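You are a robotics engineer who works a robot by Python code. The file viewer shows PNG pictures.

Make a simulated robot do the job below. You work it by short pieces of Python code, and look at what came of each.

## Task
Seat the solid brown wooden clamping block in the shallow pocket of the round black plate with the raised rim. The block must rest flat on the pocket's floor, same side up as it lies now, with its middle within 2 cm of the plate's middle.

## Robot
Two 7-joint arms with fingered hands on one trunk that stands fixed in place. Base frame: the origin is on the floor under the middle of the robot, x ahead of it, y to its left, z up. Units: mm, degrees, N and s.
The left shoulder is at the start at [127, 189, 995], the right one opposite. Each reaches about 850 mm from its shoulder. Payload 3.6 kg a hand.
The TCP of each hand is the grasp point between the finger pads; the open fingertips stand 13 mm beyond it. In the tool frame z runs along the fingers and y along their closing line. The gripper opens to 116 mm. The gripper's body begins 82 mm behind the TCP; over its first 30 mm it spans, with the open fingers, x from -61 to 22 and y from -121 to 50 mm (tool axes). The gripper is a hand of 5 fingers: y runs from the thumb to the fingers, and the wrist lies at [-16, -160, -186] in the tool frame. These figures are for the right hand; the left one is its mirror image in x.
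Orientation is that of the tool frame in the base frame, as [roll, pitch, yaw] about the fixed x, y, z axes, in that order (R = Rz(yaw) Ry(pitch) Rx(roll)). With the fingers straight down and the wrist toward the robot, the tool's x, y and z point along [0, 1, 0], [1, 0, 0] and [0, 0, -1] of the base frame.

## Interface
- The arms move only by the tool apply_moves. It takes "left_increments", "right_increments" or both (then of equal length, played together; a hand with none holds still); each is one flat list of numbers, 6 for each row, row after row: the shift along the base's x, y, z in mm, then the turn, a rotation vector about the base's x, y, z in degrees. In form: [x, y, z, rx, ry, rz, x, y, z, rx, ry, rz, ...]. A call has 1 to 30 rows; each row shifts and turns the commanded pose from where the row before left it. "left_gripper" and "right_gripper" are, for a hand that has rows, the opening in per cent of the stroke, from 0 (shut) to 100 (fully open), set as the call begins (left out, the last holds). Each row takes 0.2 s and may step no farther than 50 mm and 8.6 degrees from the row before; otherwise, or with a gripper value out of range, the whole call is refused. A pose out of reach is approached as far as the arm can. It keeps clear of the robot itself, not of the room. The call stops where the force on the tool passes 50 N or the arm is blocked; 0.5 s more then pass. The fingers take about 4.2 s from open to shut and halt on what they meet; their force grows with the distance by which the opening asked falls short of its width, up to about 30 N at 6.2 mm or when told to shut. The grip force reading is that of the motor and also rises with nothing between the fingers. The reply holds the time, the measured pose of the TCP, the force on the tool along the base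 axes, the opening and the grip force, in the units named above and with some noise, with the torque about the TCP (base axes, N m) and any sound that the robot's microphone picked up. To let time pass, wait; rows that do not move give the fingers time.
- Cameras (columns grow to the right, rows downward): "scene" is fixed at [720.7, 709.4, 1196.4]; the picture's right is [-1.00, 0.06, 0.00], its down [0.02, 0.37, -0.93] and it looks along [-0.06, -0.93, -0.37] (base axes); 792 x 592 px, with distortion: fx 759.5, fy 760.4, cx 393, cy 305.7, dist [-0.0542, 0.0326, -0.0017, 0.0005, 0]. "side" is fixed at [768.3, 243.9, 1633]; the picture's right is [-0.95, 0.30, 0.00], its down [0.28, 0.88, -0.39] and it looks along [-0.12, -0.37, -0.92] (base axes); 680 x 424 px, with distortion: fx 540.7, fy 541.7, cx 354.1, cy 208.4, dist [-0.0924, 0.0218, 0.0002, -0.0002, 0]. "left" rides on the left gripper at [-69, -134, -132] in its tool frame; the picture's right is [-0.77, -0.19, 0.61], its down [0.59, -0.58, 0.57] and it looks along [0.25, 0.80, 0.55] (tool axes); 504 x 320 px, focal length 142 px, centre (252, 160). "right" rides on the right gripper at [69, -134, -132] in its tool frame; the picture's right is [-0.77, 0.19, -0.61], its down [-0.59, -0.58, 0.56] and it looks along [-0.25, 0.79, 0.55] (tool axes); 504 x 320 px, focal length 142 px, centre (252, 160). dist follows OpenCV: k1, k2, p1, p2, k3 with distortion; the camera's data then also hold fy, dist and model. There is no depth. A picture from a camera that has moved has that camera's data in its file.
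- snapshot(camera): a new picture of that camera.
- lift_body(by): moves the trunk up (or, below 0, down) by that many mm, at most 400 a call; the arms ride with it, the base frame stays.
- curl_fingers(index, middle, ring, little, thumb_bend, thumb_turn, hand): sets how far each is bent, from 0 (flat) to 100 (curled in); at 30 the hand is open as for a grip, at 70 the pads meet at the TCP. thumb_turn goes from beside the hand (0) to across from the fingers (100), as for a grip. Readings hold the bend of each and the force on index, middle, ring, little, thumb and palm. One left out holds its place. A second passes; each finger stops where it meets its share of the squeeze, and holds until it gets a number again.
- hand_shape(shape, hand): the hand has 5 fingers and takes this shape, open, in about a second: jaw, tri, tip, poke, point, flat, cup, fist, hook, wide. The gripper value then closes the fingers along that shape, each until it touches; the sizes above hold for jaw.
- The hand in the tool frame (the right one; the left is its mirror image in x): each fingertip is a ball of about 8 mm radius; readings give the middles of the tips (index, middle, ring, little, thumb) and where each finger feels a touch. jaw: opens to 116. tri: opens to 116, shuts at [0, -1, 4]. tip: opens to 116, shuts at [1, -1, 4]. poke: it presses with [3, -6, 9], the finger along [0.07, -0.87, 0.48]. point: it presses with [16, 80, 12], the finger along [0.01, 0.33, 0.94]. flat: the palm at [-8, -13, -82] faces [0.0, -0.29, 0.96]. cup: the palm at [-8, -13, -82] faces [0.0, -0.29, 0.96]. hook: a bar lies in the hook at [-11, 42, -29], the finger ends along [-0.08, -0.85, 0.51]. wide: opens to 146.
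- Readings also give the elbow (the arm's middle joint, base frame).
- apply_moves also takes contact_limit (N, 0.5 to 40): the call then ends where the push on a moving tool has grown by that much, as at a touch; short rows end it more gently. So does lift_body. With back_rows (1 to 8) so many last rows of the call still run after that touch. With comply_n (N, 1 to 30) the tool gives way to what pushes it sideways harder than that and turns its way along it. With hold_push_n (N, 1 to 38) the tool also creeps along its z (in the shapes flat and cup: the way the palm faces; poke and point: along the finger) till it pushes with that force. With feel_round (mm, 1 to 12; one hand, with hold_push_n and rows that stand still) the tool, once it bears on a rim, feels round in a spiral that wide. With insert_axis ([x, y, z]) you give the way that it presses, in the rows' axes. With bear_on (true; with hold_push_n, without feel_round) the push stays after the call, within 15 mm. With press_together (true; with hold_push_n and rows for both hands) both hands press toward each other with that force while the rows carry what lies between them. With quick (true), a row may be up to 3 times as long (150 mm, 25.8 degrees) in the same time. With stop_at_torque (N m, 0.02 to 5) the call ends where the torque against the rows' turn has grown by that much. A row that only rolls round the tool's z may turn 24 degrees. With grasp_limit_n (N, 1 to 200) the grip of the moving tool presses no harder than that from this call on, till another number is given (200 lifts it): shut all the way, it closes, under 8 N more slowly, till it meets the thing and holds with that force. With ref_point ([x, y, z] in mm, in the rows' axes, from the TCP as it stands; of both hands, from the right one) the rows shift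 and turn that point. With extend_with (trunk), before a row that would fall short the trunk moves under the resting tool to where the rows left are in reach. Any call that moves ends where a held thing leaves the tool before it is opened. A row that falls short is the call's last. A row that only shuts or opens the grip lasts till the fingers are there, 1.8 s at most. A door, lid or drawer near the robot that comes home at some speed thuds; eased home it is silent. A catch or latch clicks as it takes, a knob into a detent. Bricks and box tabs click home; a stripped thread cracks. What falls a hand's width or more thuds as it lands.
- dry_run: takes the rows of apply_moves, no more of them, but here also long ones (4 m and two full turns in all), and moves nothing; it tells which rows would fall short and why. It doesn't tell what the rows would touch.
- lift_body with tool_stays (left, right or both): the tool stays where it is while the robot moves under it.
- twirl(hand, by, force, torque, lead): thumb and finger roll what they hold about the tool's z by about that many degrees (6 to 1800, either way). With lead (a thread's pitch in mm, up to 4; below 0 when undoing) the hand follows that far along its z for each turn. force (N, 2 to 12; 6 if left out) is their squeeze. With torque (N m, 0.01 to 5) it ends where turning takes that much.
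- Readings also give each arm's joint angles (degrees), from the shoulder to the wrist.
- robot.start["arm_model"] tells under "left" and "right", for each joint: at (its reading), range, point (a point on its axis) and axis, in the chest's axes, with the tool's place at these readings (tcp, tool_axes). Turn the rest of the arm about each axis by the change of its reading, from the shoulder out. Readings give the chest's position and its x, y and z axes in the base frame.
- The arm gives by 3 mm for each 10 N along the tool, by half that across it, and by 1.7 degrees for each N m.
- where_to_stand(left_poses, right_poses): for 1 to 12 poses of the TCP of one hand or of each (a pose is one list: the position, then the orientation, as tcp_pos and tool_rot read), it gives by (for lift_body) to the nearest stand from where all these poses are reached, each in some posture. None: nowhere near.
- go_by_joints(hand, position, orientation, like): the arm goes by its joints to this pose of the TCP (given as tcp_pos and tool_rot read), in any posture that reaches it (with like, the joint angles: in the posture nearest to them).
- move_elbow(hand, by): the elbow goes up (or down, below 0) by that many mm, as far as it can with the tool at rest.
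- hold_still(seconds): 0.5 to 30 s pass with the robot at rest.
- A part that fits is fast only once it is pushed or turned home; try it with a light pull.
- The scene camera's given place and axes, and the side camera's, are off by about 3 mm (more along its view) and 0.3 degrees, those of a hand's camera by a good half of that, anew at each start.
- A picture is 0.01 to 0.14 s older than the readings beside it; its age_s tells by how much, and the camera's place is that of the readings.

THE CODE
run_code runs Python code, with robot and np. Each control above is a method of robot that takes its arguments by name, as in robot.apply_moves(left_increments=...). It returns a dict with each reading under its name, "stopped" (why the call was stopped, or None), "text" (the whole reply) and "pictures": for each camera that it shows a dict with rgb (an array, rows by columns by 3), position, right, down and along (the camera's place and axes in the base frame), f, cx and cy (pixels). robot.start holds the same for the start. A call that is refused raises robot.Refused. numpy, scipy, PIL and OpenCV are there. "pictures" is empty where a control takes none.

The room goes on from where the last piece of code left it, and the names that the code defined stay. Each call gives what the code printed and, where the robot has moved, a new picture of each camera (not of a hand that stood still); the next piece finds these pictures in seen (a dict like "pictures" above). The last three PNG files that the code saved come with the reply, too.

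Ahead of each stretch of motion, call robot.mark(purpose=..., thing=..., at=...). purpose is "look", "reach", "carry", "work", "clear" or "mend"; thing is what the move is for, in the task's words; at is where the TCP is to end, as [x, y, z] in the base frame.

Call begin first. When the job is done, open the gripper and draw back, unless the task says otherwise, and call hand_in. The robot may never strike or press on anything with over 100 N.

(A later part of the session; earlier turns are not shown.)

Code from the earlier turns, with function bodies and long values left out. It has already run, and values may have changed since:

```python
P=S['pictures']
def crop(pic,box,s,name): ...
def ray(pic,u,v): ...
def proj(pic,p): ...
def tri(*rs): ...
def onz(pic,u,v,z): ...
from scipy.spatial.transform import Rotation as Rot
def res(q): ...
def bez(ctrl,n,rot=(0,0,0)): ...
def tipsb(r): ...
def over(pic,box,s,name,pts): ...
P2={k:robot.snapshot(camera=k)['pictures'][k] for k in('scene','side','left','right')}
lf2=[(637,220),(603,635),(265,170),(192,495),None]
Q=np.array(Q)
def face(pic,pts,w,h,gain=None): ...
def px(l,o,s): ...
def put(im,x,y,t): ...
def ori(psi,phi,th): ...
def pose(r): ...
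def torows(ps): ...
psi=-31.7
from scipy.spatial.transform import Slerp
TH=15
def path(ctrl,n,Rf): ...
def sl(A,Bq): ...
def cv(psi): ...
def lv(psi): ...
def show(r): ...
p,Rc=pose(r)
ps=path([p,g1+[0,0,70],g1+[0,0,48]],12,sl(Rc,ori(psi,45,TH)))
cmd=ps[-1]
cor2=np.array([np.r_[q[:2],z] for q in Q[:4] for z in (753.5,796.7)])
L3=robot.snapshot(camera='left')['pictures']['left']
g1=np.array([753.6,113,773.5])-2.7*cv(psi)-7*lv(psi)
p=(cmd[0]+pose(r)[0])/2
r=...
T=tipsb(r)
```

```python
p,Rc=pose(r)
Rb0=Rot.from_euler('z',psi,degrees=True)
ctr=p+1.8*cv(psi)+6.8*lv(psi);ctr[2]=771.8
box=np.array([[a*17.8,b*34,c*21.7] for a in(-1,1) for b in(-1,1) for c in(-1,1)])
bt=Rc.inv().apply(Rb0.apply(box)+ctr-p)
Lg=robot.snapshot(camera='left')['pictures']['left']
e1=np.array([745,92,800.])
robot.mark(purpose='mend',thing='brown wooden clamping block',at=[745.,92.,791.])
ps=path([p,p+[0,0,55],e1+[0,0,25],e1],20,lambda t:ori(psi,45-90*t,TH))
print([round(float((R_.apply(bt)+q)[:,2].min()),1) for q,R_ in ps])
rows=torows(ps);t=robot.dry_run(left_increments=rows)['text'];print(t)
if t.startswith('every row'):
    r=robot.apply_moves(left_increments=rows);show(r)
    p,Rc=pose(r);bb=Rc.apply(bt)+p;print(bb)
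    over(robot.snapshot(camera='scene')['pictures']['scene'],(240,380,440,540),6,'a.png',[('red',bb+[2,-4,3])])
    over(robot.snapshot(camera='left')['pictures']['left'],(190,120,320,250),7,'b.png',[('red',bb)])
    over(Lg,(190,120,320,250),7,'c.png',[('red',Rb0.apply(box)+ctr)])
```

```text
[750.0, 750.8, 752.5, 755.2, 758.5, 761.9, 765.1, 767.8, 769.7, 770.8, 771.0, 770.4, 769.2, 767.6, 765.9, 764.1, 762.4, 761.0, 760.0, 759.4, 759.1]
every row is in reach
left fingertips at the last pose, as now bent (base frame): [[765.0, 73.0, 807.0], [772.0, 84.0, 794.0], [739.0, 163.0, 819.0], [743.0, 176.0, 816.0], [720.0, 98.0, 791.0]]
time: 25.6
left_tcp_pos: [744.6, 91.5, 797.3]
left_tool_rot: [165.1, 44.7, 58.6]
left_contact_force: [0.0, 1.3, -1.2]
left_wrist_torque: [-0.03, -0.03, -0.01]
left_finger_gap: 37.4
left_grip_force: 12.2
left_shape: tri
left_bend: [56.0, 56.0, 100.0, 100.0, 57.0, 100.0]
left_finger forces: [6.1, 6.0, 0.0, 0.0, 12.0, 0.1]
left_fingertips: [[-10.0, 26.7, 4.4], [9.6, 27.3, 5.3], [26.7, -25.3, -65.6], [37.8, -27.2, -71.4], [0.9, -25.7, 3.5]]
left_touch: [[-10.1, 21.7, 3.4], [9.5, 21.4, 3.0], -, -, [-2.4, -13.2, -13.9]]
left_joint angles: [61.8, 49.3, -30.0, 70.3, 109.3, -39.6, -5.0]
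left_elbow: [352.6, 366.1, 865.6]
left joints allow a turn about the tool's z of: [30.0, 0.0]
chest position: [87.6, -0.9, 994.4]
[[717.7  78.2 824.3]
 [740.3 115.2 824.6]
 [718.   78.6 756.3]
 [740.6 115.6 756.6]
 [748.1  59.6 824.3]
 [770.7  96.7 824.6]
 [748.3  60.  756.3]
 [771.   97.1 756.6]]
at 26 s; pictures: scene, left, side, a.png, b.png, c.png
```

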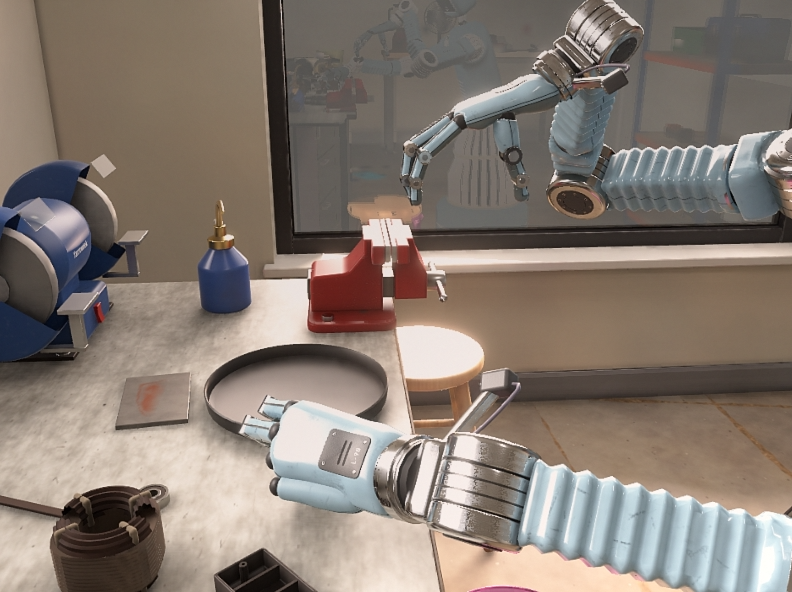

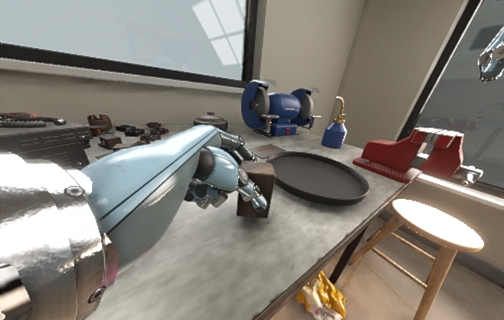

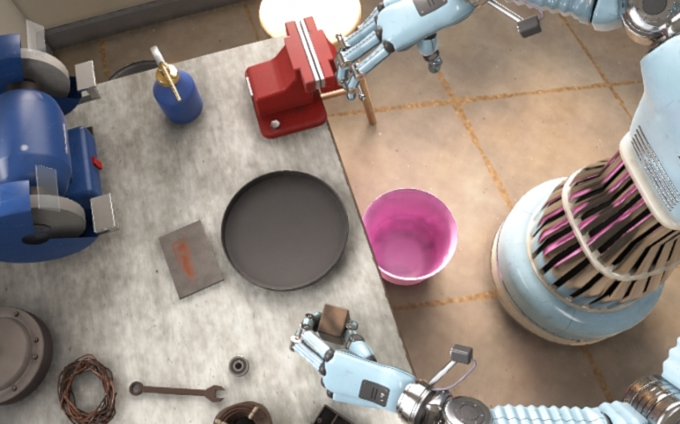

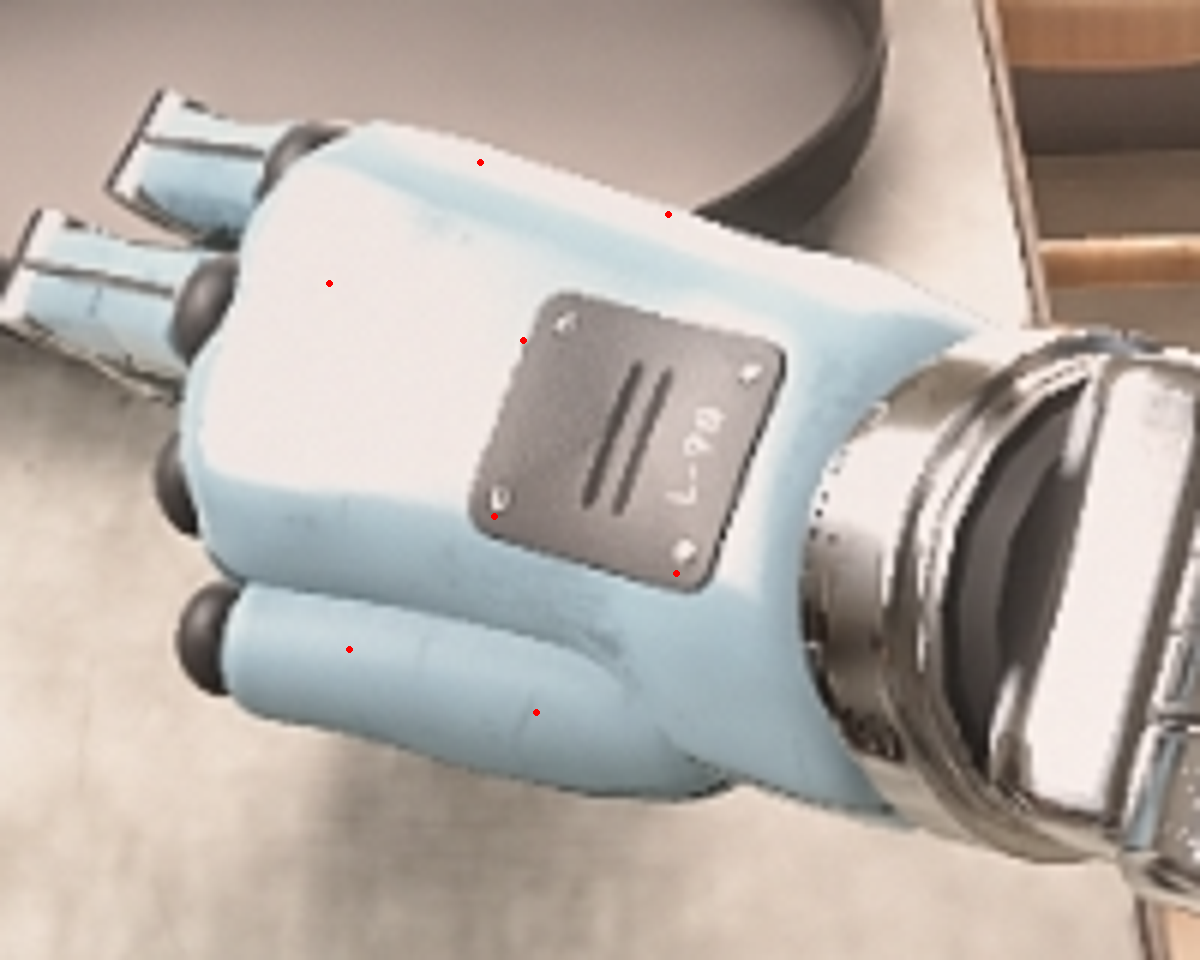

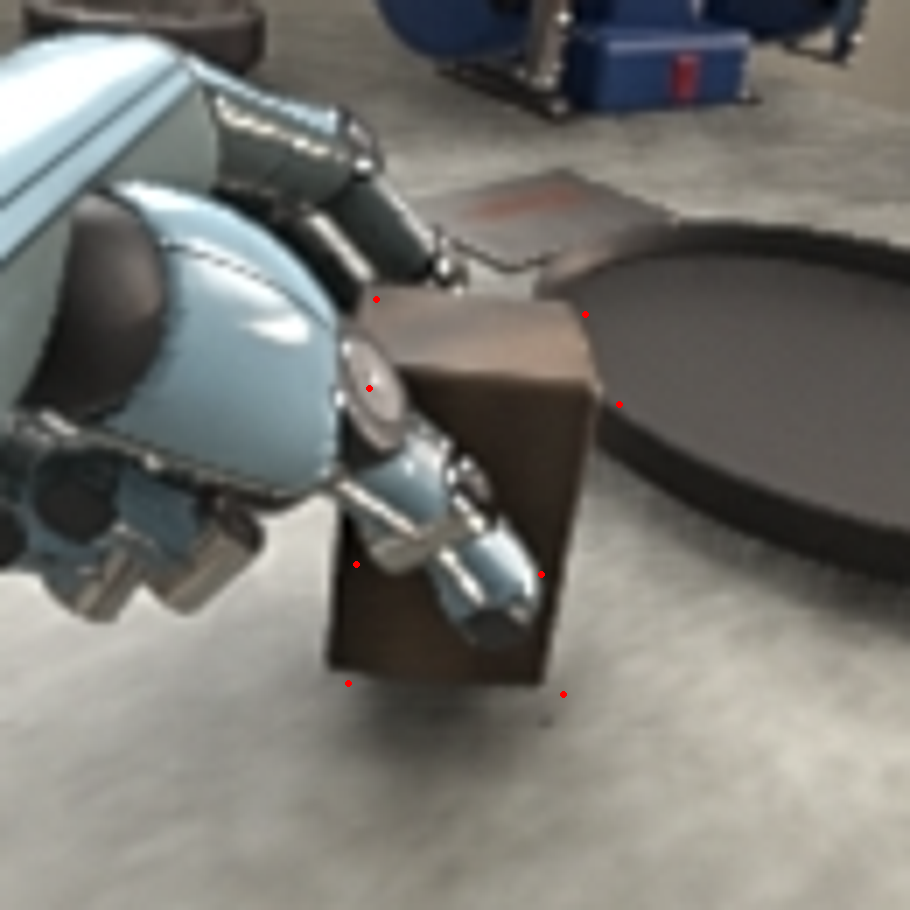

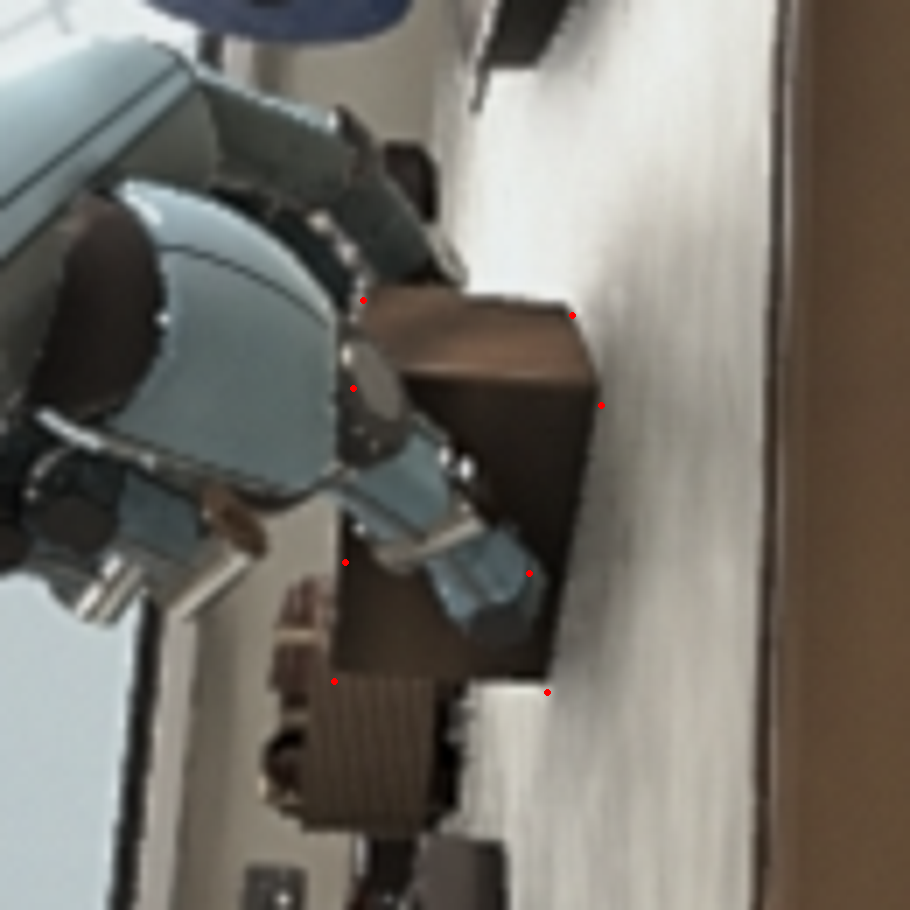

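```python
r=robot.apply_moves(left_increments=[0,0,-3,0,0,0]*2+[0,0,-1.5,0,0,0]*7,contact_limit=3);show(r)
p,Rc=pose(r);bb=Rc.apply(bt)+p;print(bb)
over(robot.snapshot(camera='left')['pictures']['left'],(190,120,320,250),7,'b.png',[('red',bb)])
over(robot.snapshot(camera='side')['pictures']['side'],(280,285,400,385),8,'a.png',[('red',bb+[2,-4,3])])
```

```text
time: 27.3
left_tcp_pos: [744.5, 91.4, 791.2]
left_tool_rot: [164.9, 44.6, 58.3]
left_contact_force: [0.5, 0.1, 0.1]
left_wrist_torque: [-0.04, -0.03, -0.02]
left_finger_gap: 37.4
left_grip_force: 11.8
left_shape: tri
left_bend: [56.0, 56.0, 100.0, 100.0, 57.0, 100.0]
left_finger forces: [6.3, 6.0, 0.0, 0.0, 12.6, 0.1]
left_fingertips: [[-10.0, 26.7, 4.4], [9.6, 27.3, 5.3], [26.7, -25.3, -65.6], [37.8, -27.2, -71.4], [0.9, -25.7, 3.5]]
left_touch: [[-10.3, 21.5, 3.4], [9.3, 22.0, 3.0], -, -, [-2.8, -12.9, -13.7]]
left_joint angles: [61.2, 48.6, -29.5, 69.6, 109.4, -39.7, -6.3]
left_elbow: [349.7, 363.8, 862.9]
left joints allow a turn about the tool's z of: [30.0, 0.0]
chest position: [87.5, -0.9, 994.4]
stopped in row 6 (left hand): the force on the tool changed by as much as was asked; the commanded pose now lies on the row's line, as far along as the tool got
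[[717.5  78.1 818.1]
 [740.2 115.1 818.5]
 [718.   78.6 750.1]
 [740.7 115.5 750.5]
 [747.8  59.5 818.2]
 [770.5  96.5 818.6]
 [748.3  59.9 750.2]
 [771.   96.9 750.6]]
at 27 s; pictures: scene, left, side, b.png, a.png
```

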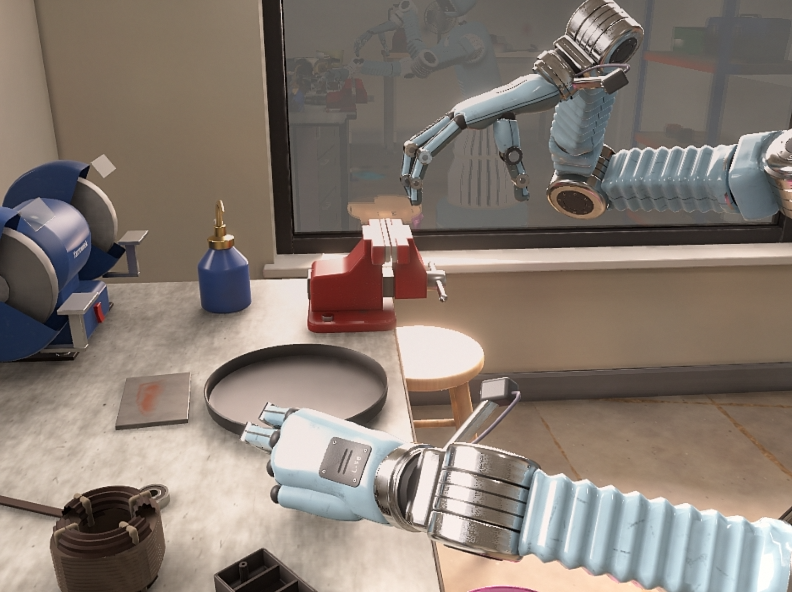

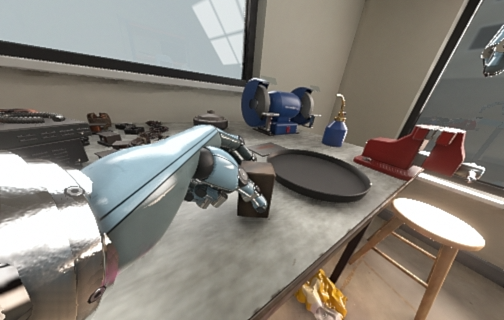

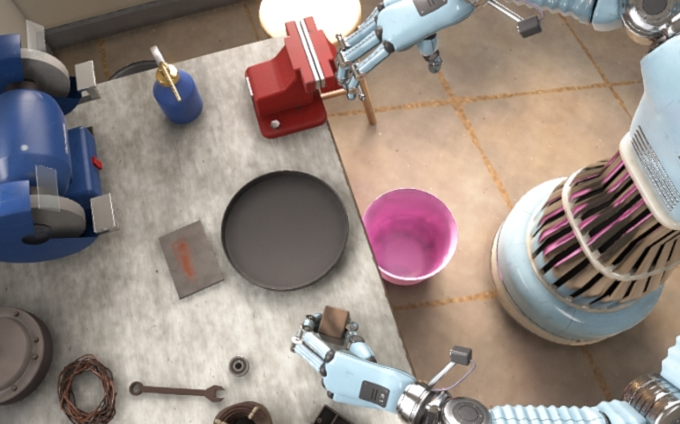

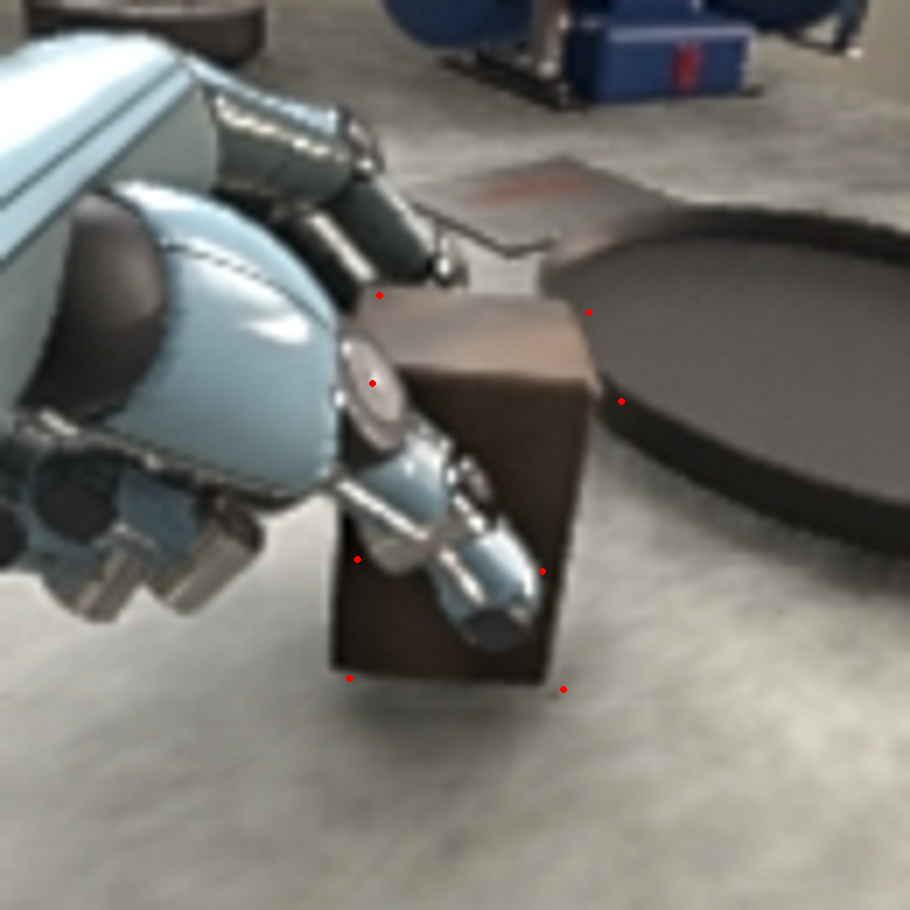

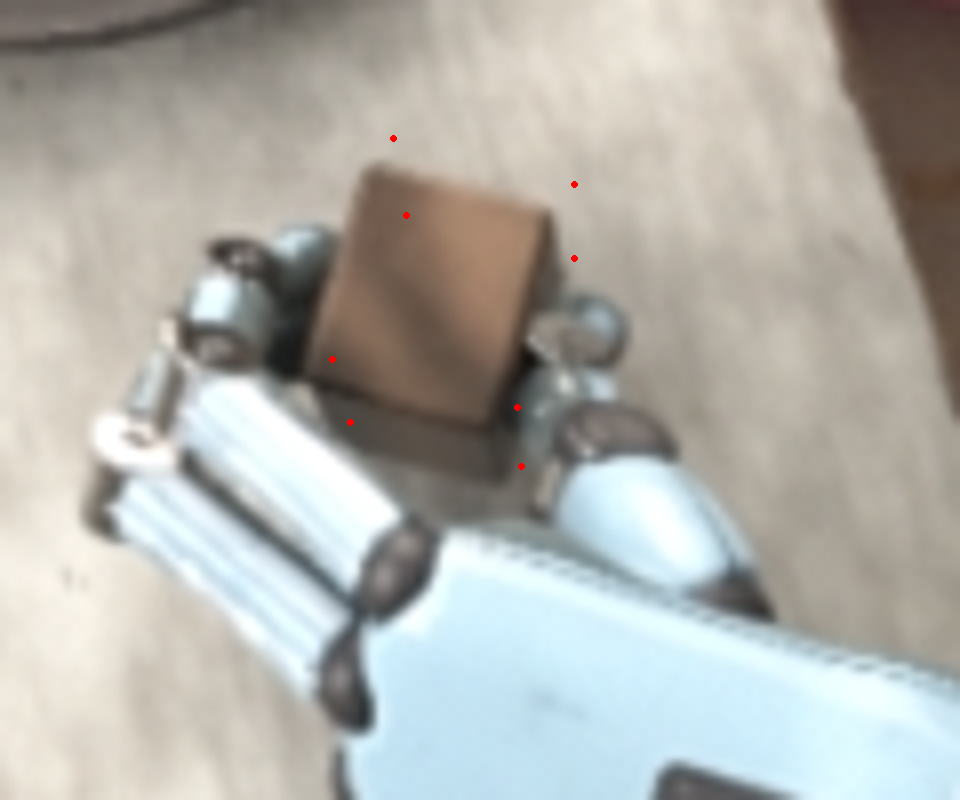

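```python
r=robot.apply_moves(left_increments=[0]*6,left_gripper=56);show(r)
p,Rc=pose(r);bb=Rc.apply(bt)+p
L4=robot.snapshot(camera='left')['pictures']['left'];S4=robot.snapshot(camera='side')['pictures']['side']
over(L4,(190,120,320,250),7,'b.png',[('red',bb)])
crop(S4,(280,285,400,385),8,'a.png')
```

```text
time: 28.6
left_tcp_pos: [745.4, 91.9, 789.9]
left_tool_rot: [164.9, 44.6, 58.3]
left_contact_force: [-0.4, -0.2, -1.2]
left_mean force: [0.16, 0.35, 0.1]
left_wrist_torque: [0.02, -0.03, 0.02]
left_finger_gap: 67.4
left_grip_force: 0.1
left_shape: tri
left_bend: [47.0, 48.0, 97.0, 97.0, 46.0, 100.0]
left_finger forces: [0.0, 0.1, 0.1, 0.1, 0.1, 0.0]
left_fingertips: [[-9.6, 39.8, 4.4], [9.5, 39.6, 6.1], [25.0, -26.3, -55.4], [36.6, -28.9, -61.0], [0.0, -42.3, 5.3]]
left_joint angles: [61.1, 48.6, -29.7, 69.9, 109.3, -39.5, -6.1]
left_elbow: [351.2, 366.5, 861.1]
left joints allow a turn about the tool's z of: [30.0, 0.0]
chest position: [87.5, -0.9, 994.4]
at 29 s; pictures: scene, left, side, b.png, a.png
```

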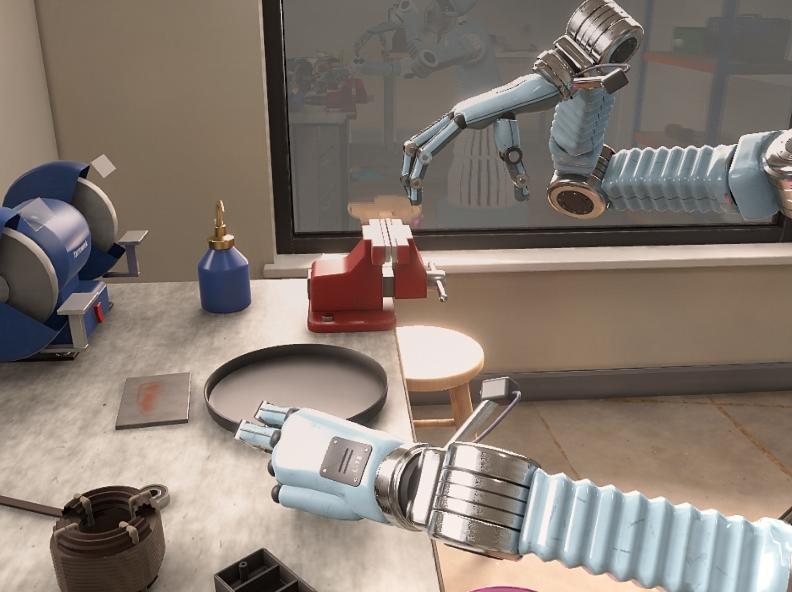

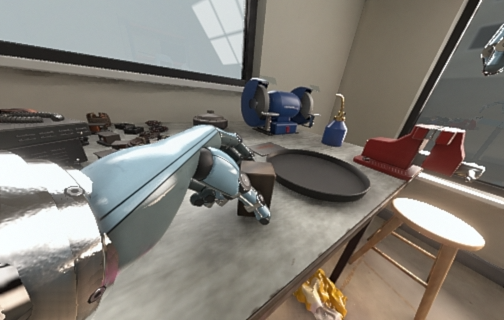

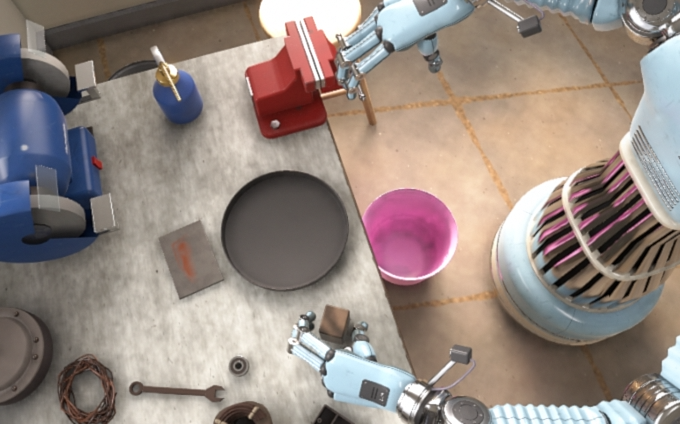

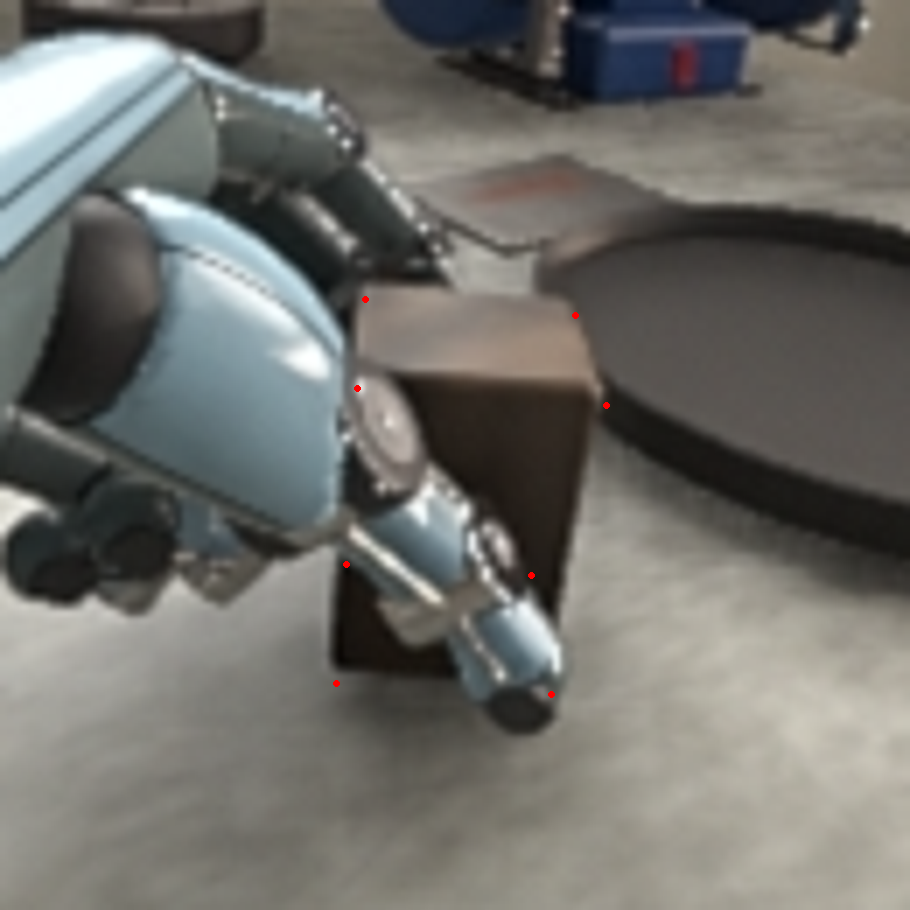

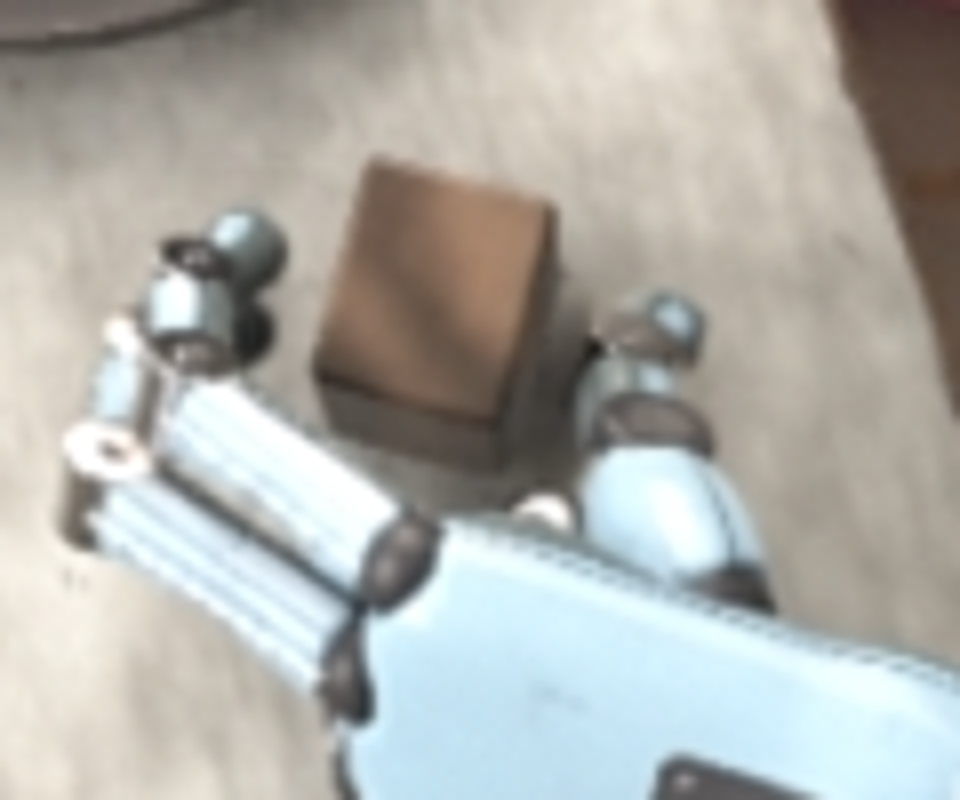

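```python
top=np.array([onz(S4,279.5+u/8,284.5+v/8,821.3) for u,v in [(372,155),(557,205),(495,425),(310,372)]]);print(top,top.mean(0))
dd=top[2]+top[3]-top[0]-top[1];print(np.degrees(np.arctan2(dd[1],dd[0]))-90)
tl=np.array([onz(L4,189.5+u/7,119.5+v/7,818) for u,v in [(570,298),(598,385),(357,283)]]);print(tl,(tl[1]+tl[2])/2)
print(onz(L4,189.5+333/7,119.5+667/7,750.3))
print(bb.mean(0))
c2=np.array([747,86.5,0.])
g2=c2+[0,0,797]-2.7*cv(psi)-3*lv(psi)
p,Rc=pose(r)
def ph(t):
    u=np.clip((t-0.05)/0.9,0,1);return -44.6+89.6*u
ps=path([p,p+[0,0,60]+10*lv(psi),g2+[0,0,45],g2],20,lambda t:ori(psi,ph(t),TH))
for q,R_ in ps:
    ring=R_.apply([[26,-10,-31],[28,20,-30]])+q-c2
    print(np.array([(q-c2)@lv(psi),q[2]]),np.array([np.hypot(max(abs(k@lv(psi))-21.7,0),max(k[2]-818,0)) for k in ring]))
rows=torows(ps);print(robot.dry_run(left_increments=rows)['text'])
```

```text
[[754.6  57.3 821.3]
 [723.8  77.  821.3]
 [747.1 113.  821.3]
 [777.2  93.3 821.3]] [750.7  85.1 821.3]
-32.493626677861535
[[754.3  57.  818. ]
 [723.2  76.6 818. ]
 [778.1  95.4 818. ]] [750.6  86.  818. ]
[744.8 115.1 750.3]
[745.1  88.  783.1]
[  3.8 789.9] [19.8 26. ]
[  3.9 791. ] [20.  26.2]
[  4.4 794.2] [20.5 26.7]
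[  5.2 799.1] [21.2 27.3]
[  5.9 805.3] [21.7 27.6]
[  6.6 812. ] [21.9 28. ]
[  6.9 818.6] [24.3 31.2]
[  6.8 824.5] [29.4 36.5]
[  6.3 829. ] [35.  42.1]
[  5.4 831.9] [39.8 46.9]
[  4.1 832.8] [43.1 50.1]
[  2.7 831.8] [44.6 51.7]
[  1.2 829.1] [44.4 51.5]
[ -0.1 824.9] [42.2 49.3]
[ -1.2 819.8] [38.4 45.3]
[ -2.1 814.3] [33.6 40.3]
[ -2.6 808.8] [28.5 35. ]
[ -2.9 804. ] [23.8 30. ]
[ -3.  800.2] [20.  26.2]
[ -3.  797.8] [17.6 23.8]
[ -3. 797.] [16.7 22.9]
every row is in reach
left fingertips at the last pose, as now bent (base frame): [[770.0, 55.0, 795.0], [778.0, 67.0, 808.0], [701.0, 93.0, 849.0], [700.0, 100.0, 861.0], [715.0, 115.0, 787.0]]
at 29 s; pictures: scene, side
```

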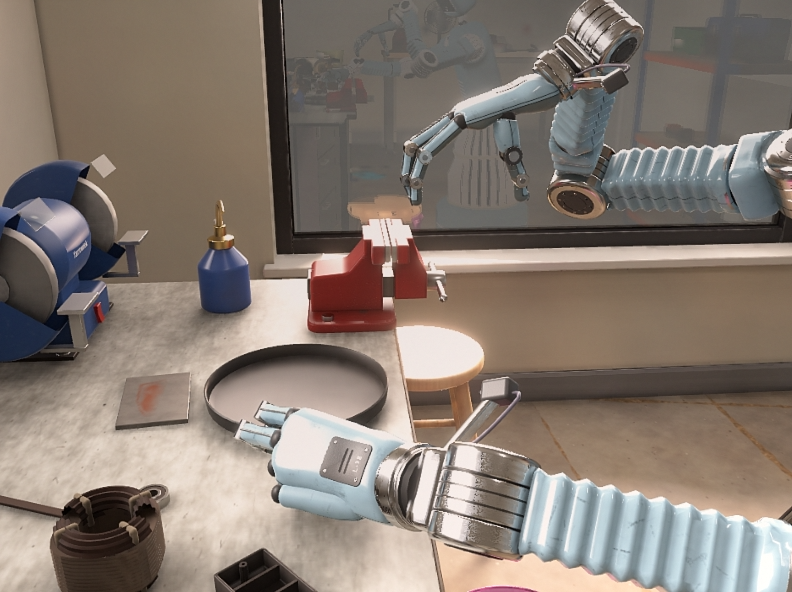

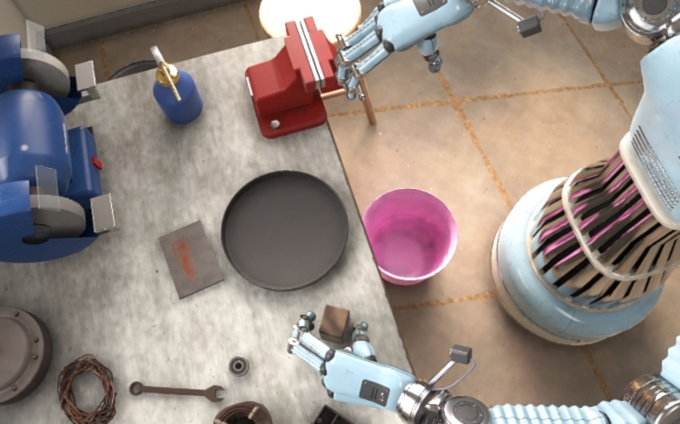

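```python
def tray(pic,u,v,pos,rpy):
    o,d=ray(pic,u,v);o=o+[-1.5,2,-3];Ri=Rot.from_euler('xyz',rpy,degrees=True).inv();return Ri.apply(o-pos),Ri.apply(d)
for nm,a,b in [('little PIP',(515,612),(477,155)),('little DIP',(780,588),(597,243)),('ring PIP',(405,632),(420,200))]:
    q,e=tri(tray(P['scene'],209.5+a[0]/9,309.5+a[1]/9,[780.3,56.1,842.5],[179.6,0,83.2]),tray(P['scene'],219.5+b[0]/5,339.5+b[1]/5,[750.1,103.4,823.3],[165.1,-45.1,58.4]))
    print(nm,q,np.array(e),[ori(0,f_,TH).apply(q) - [0,0,8*np.cos(np.radians(f_))] for f_ in(-45,-40)])
for q in [(61,0,-75),(61,-60,-92),(16,-160,-186),(16,-110,-140)]: print(q,[ori(0,f_,TH).apply(q) for f_ in(-45,-40)])
```

```text
little PIP [ 55.4   4.6 -42.8] [0.4 0.4] [array([ -6.6,  69.3, -14.8]), array([-6.6, 69.8, -9.2])]
little DIP [ 45.9 -19.9 -41.5] [0.5 0.5] [array([-29.9,  57.1, -13.4]), array([-29.9,  57.6,  -8.9])]
ring PIP [ 39.4  19.7 -31.8] [0.6 0.6] [array([10.8, 53.2, -8.2]), array([10.8, 53.2, -4. ])]
(61, 0, -75) [array([-19.4,  94.4,   8.1]), array([-19.4,  93.3,  16.3])]
(61, -60, -92) [array([-81.8,  95. ,   8.7]), array([-81.8,  93.9,  17. ])]
(16, -160, -186) [array([-202.7,  109.1,   86.4]), array([-202.7,  101.1,   95.6])]
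(16, -110, -140) [array([-142.5,   86.8,   64.2]), array([-142.5,   80.9,   71.5])]
at 29 s; pictures: none, as the robot has not moved
```

```python
psi=-32.0;PH=48
c2=np.array([747.8,87.5,0.])
g2=c2+[0,0,797]-2.7*cv(psi)-2*lv(psi)
robot.mark(purpose='mend',thing='brown wooden clamping block',at=[float(x) for x in g2])
def ph(t):
    u=np.clip((t-0.03)/0.94,0,1);return -44.6+(44.6+PH)*u
ps=path([p,p+[0,0,60]+10*lv(psi),g2+[0,0,45],g2],20,lambda t:ori(psi,ph(t),TH));ps[0]=(p,Rc)
r=robot.apply_moves(left_increments=torows(ps));show(r);print(g2)
crop(robot.snapshot(camera='scene')['pictures']['scene'],(240,370,400,520),7,'a.png')
crop(robot.snapshot(camera='left')['pictures']['left'],(190,120,320,250),7,'b.png')
crop(robot.snapshot(camera='side')['pictures']['side'],(280,275,400,375),8,'c.png')
```

```text
time: 32.9
left_tcp_pos: [742.7, 88.3, 799.2]
left_tool_rot: [165.3, -47.7, 57.9]
left_contact_force: [-0.2, 0.1, 0.4]
left_wrist_torque: [0.0, -0.03, -0.01]
left_finger_gap: 67.4
left_grip_force: 0.0
left_shape: tri
left_bend: [47.0, 48.0, 95.0, 96.0, 46.0, 100.0]
left_finger forces: [0.1, 0.0, 0.0, 0.0, 0.0, 0.1]
left_fingertips: [[-9.6, 39.8, 4.4], [9.5, 39.6, 6.1], [24.7, -27.1, -50.4], [36.5, -29.1, -60.4], [0.0, -42.3, 5.3]]
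left_joint angles: [70.6, 52.0, -55.1, 105.2, 6.5, -56.0, 21.7]
left_elbow: [367.1, 363.4, 899.3]
left joints allow a turn about the tool's z of: [90.0, -110.0]
chest position: [87.5, -1.0, 994.1]
[744.5  87.2 797. ]
at 33 s; pictures: scene, left, side, a.png, b.png, c.png
```

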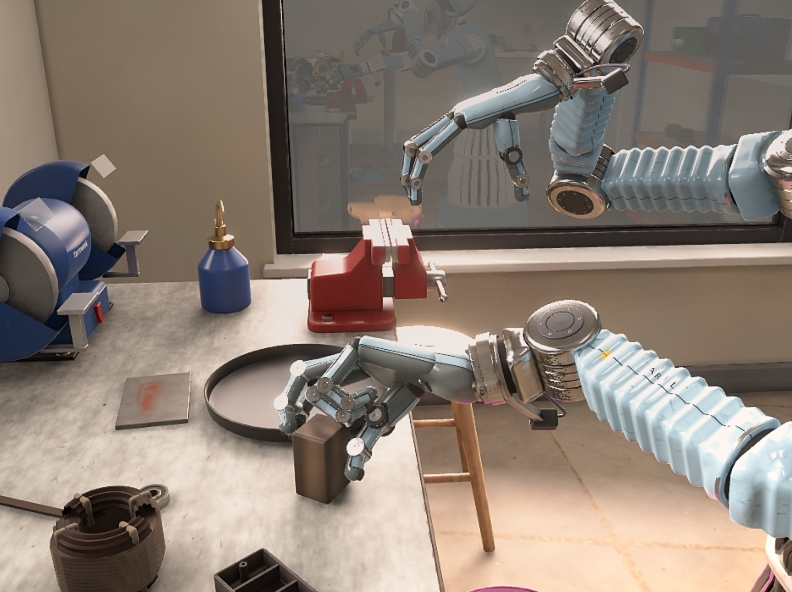

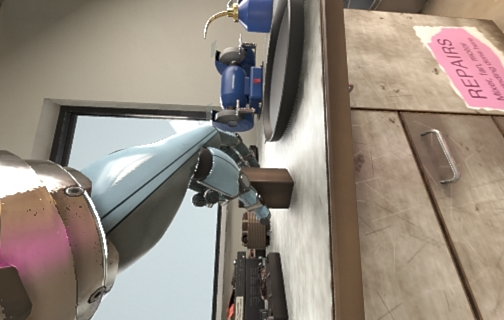

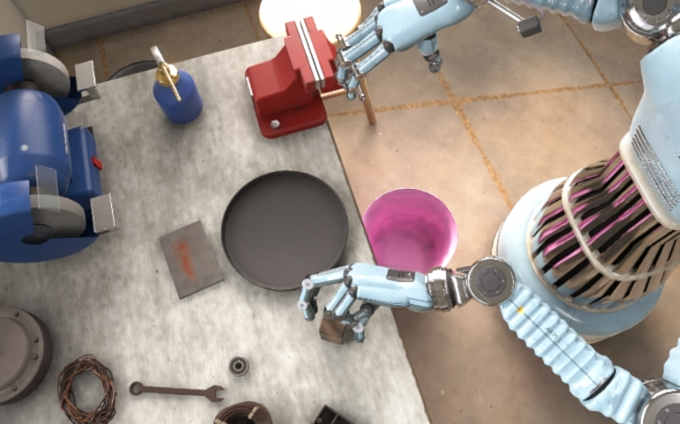

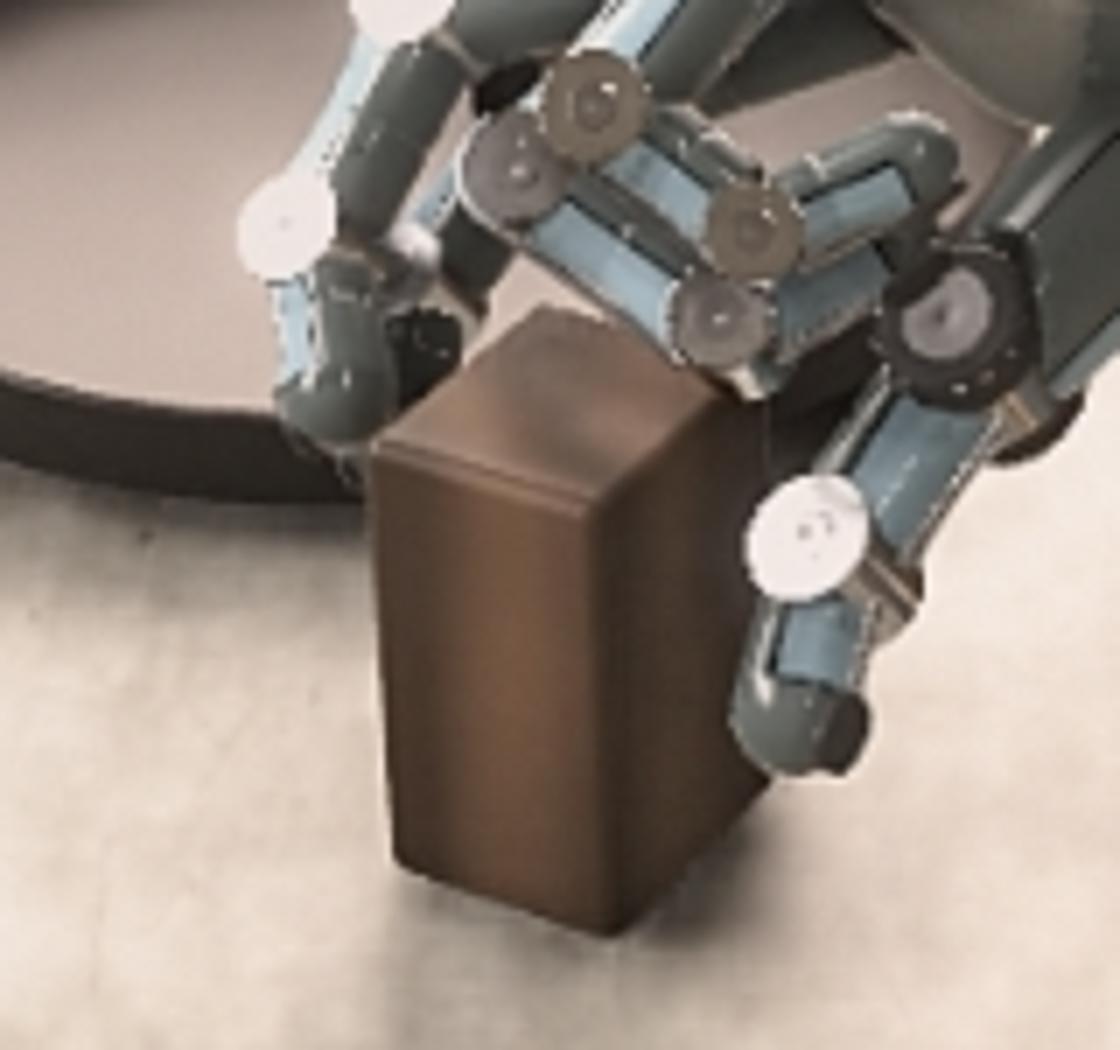

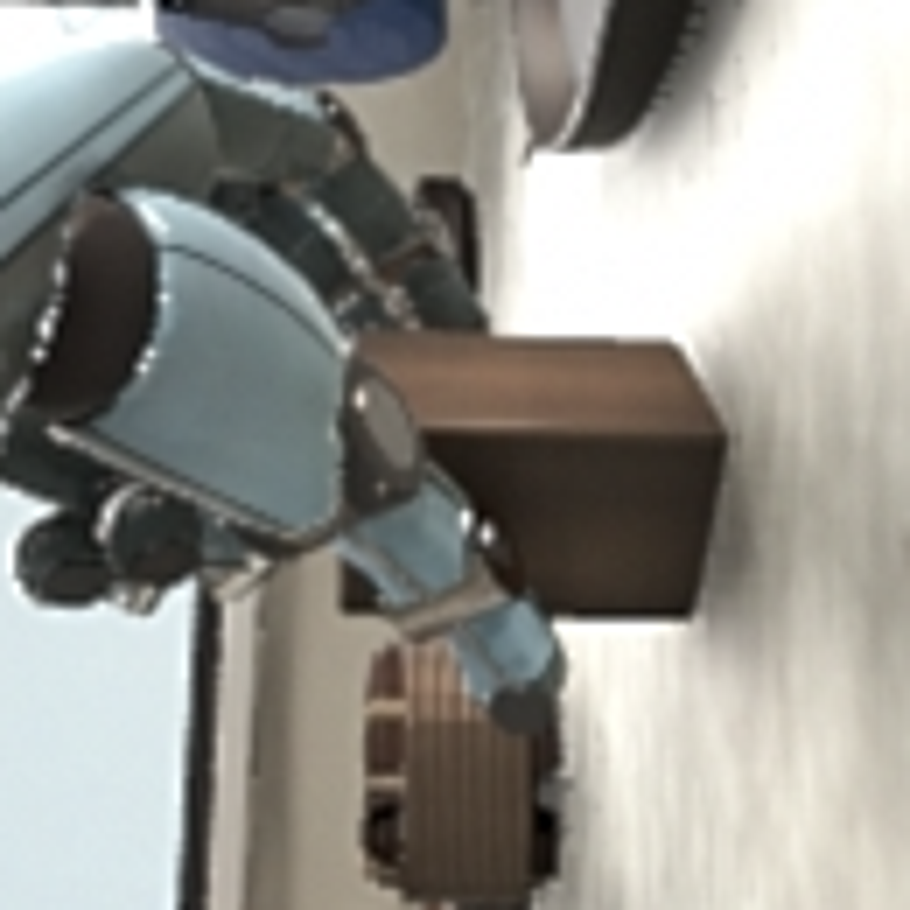

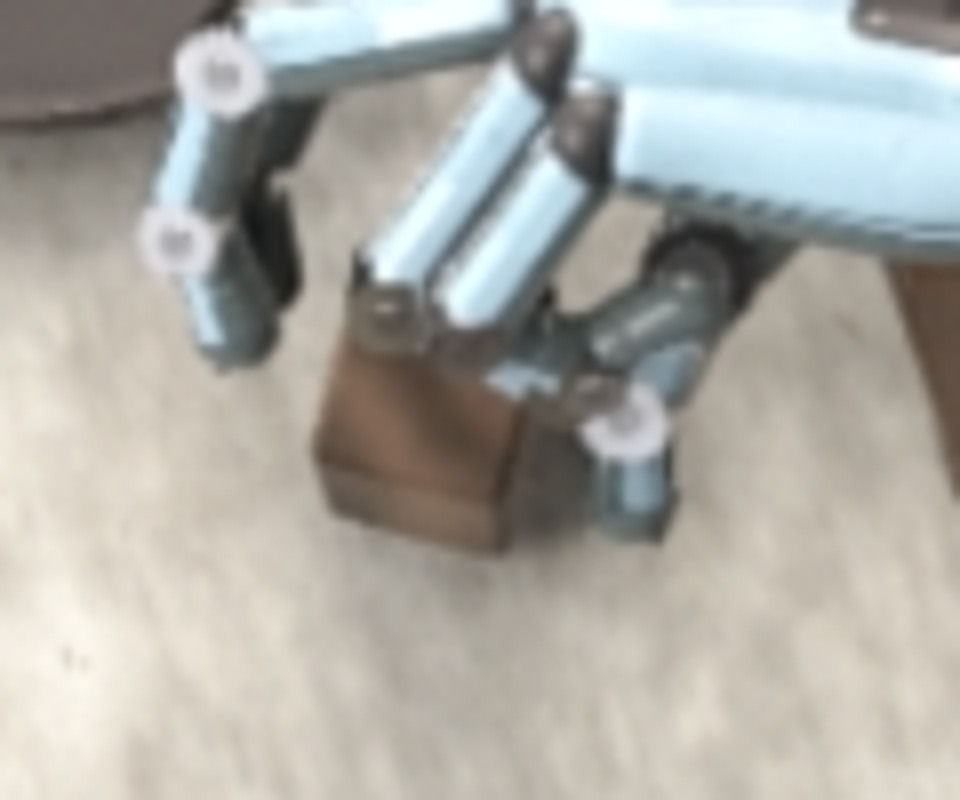

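```python
r=robot.apply_moves(left_increments=[1.0,-0.6,-1.5,0,0,0]+[0]*6*6,left_gripper=0,grasp_limit_n=12);show(r)
p,Rc=pose(r)
L5=robot.snapshot(camera='left')['pictures']['left']
boxs=np.array([[a*17.8,b*21.7,c*34] for a in(-1,1) for b in(-1,1) for c in(-1,1)])
bw=Rot.from_euler('z',psi,degrees=True).apply(boxs)+c2+[0,0,784.2]
print([Rot.from_euler('z',-psi,degrees=True).apply(Rc.apply(t)+p-c2) for t in r['left_touch'] if isinstance(t,(list,np.ndarray))])
crop(robot.snapshot(camera='scene')['pictures']['scene'],(240,370,400,520),7,'a.png')
over(L5,(190,120,320,250),7,'b.png',[('red',bw)])
```

```text
time: 34.7
left_tcp_pos: [743.7, 89.0, 796.7]
left_tool_rot: [165.3, -47.7, 57.9]
left_contact_force: [0.6, -0.3, -0.2]
left_mean force: [0.18, -0.04, -0.02]
left_wrist_torque: [-0.02, -0.07, 0.0]
left_finger_gap: 40.9
left_grip_force: 12.7
left_shape: tri
left_bend: [59.0, 59.0, 97.0, 99.0, 53.0, 100.0]
left_finger forces: [4.7, 3.9, 0.0, 0.0, 8.2, 0.1]
left_fingertips: [[-8.7, 24.2, 4.7], [8.0, 23.5, 3.2], [25.1, -26.8, -55.7], [37.1, -28.8, -64.5], [0.5, -30.8, 5.6]]
left_touch: [[-8.3, 17.8, 3.1], [9.6, 19.2, 3.0], -, -, [-2.4, -17.1, -12.6]]
left_joint angles: [70.3, 51.8, -55.1, 104.9, 6.2, -55.7, 21.8]
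left_elbow: [372.0, 360.1, 895.0]
left joints allow a turn about the tool's z of: [90.0, -110.0]
chest position: [87.6, -1.0, 994.1]
[array([ 13.7,  -7.6, 791.6]), array([ 15.1,   4.1, 805.1]), array([-24. ,  -8.3, 800.2])]
at 35 s; pictures: scene, left, side, a.png, b.png
```

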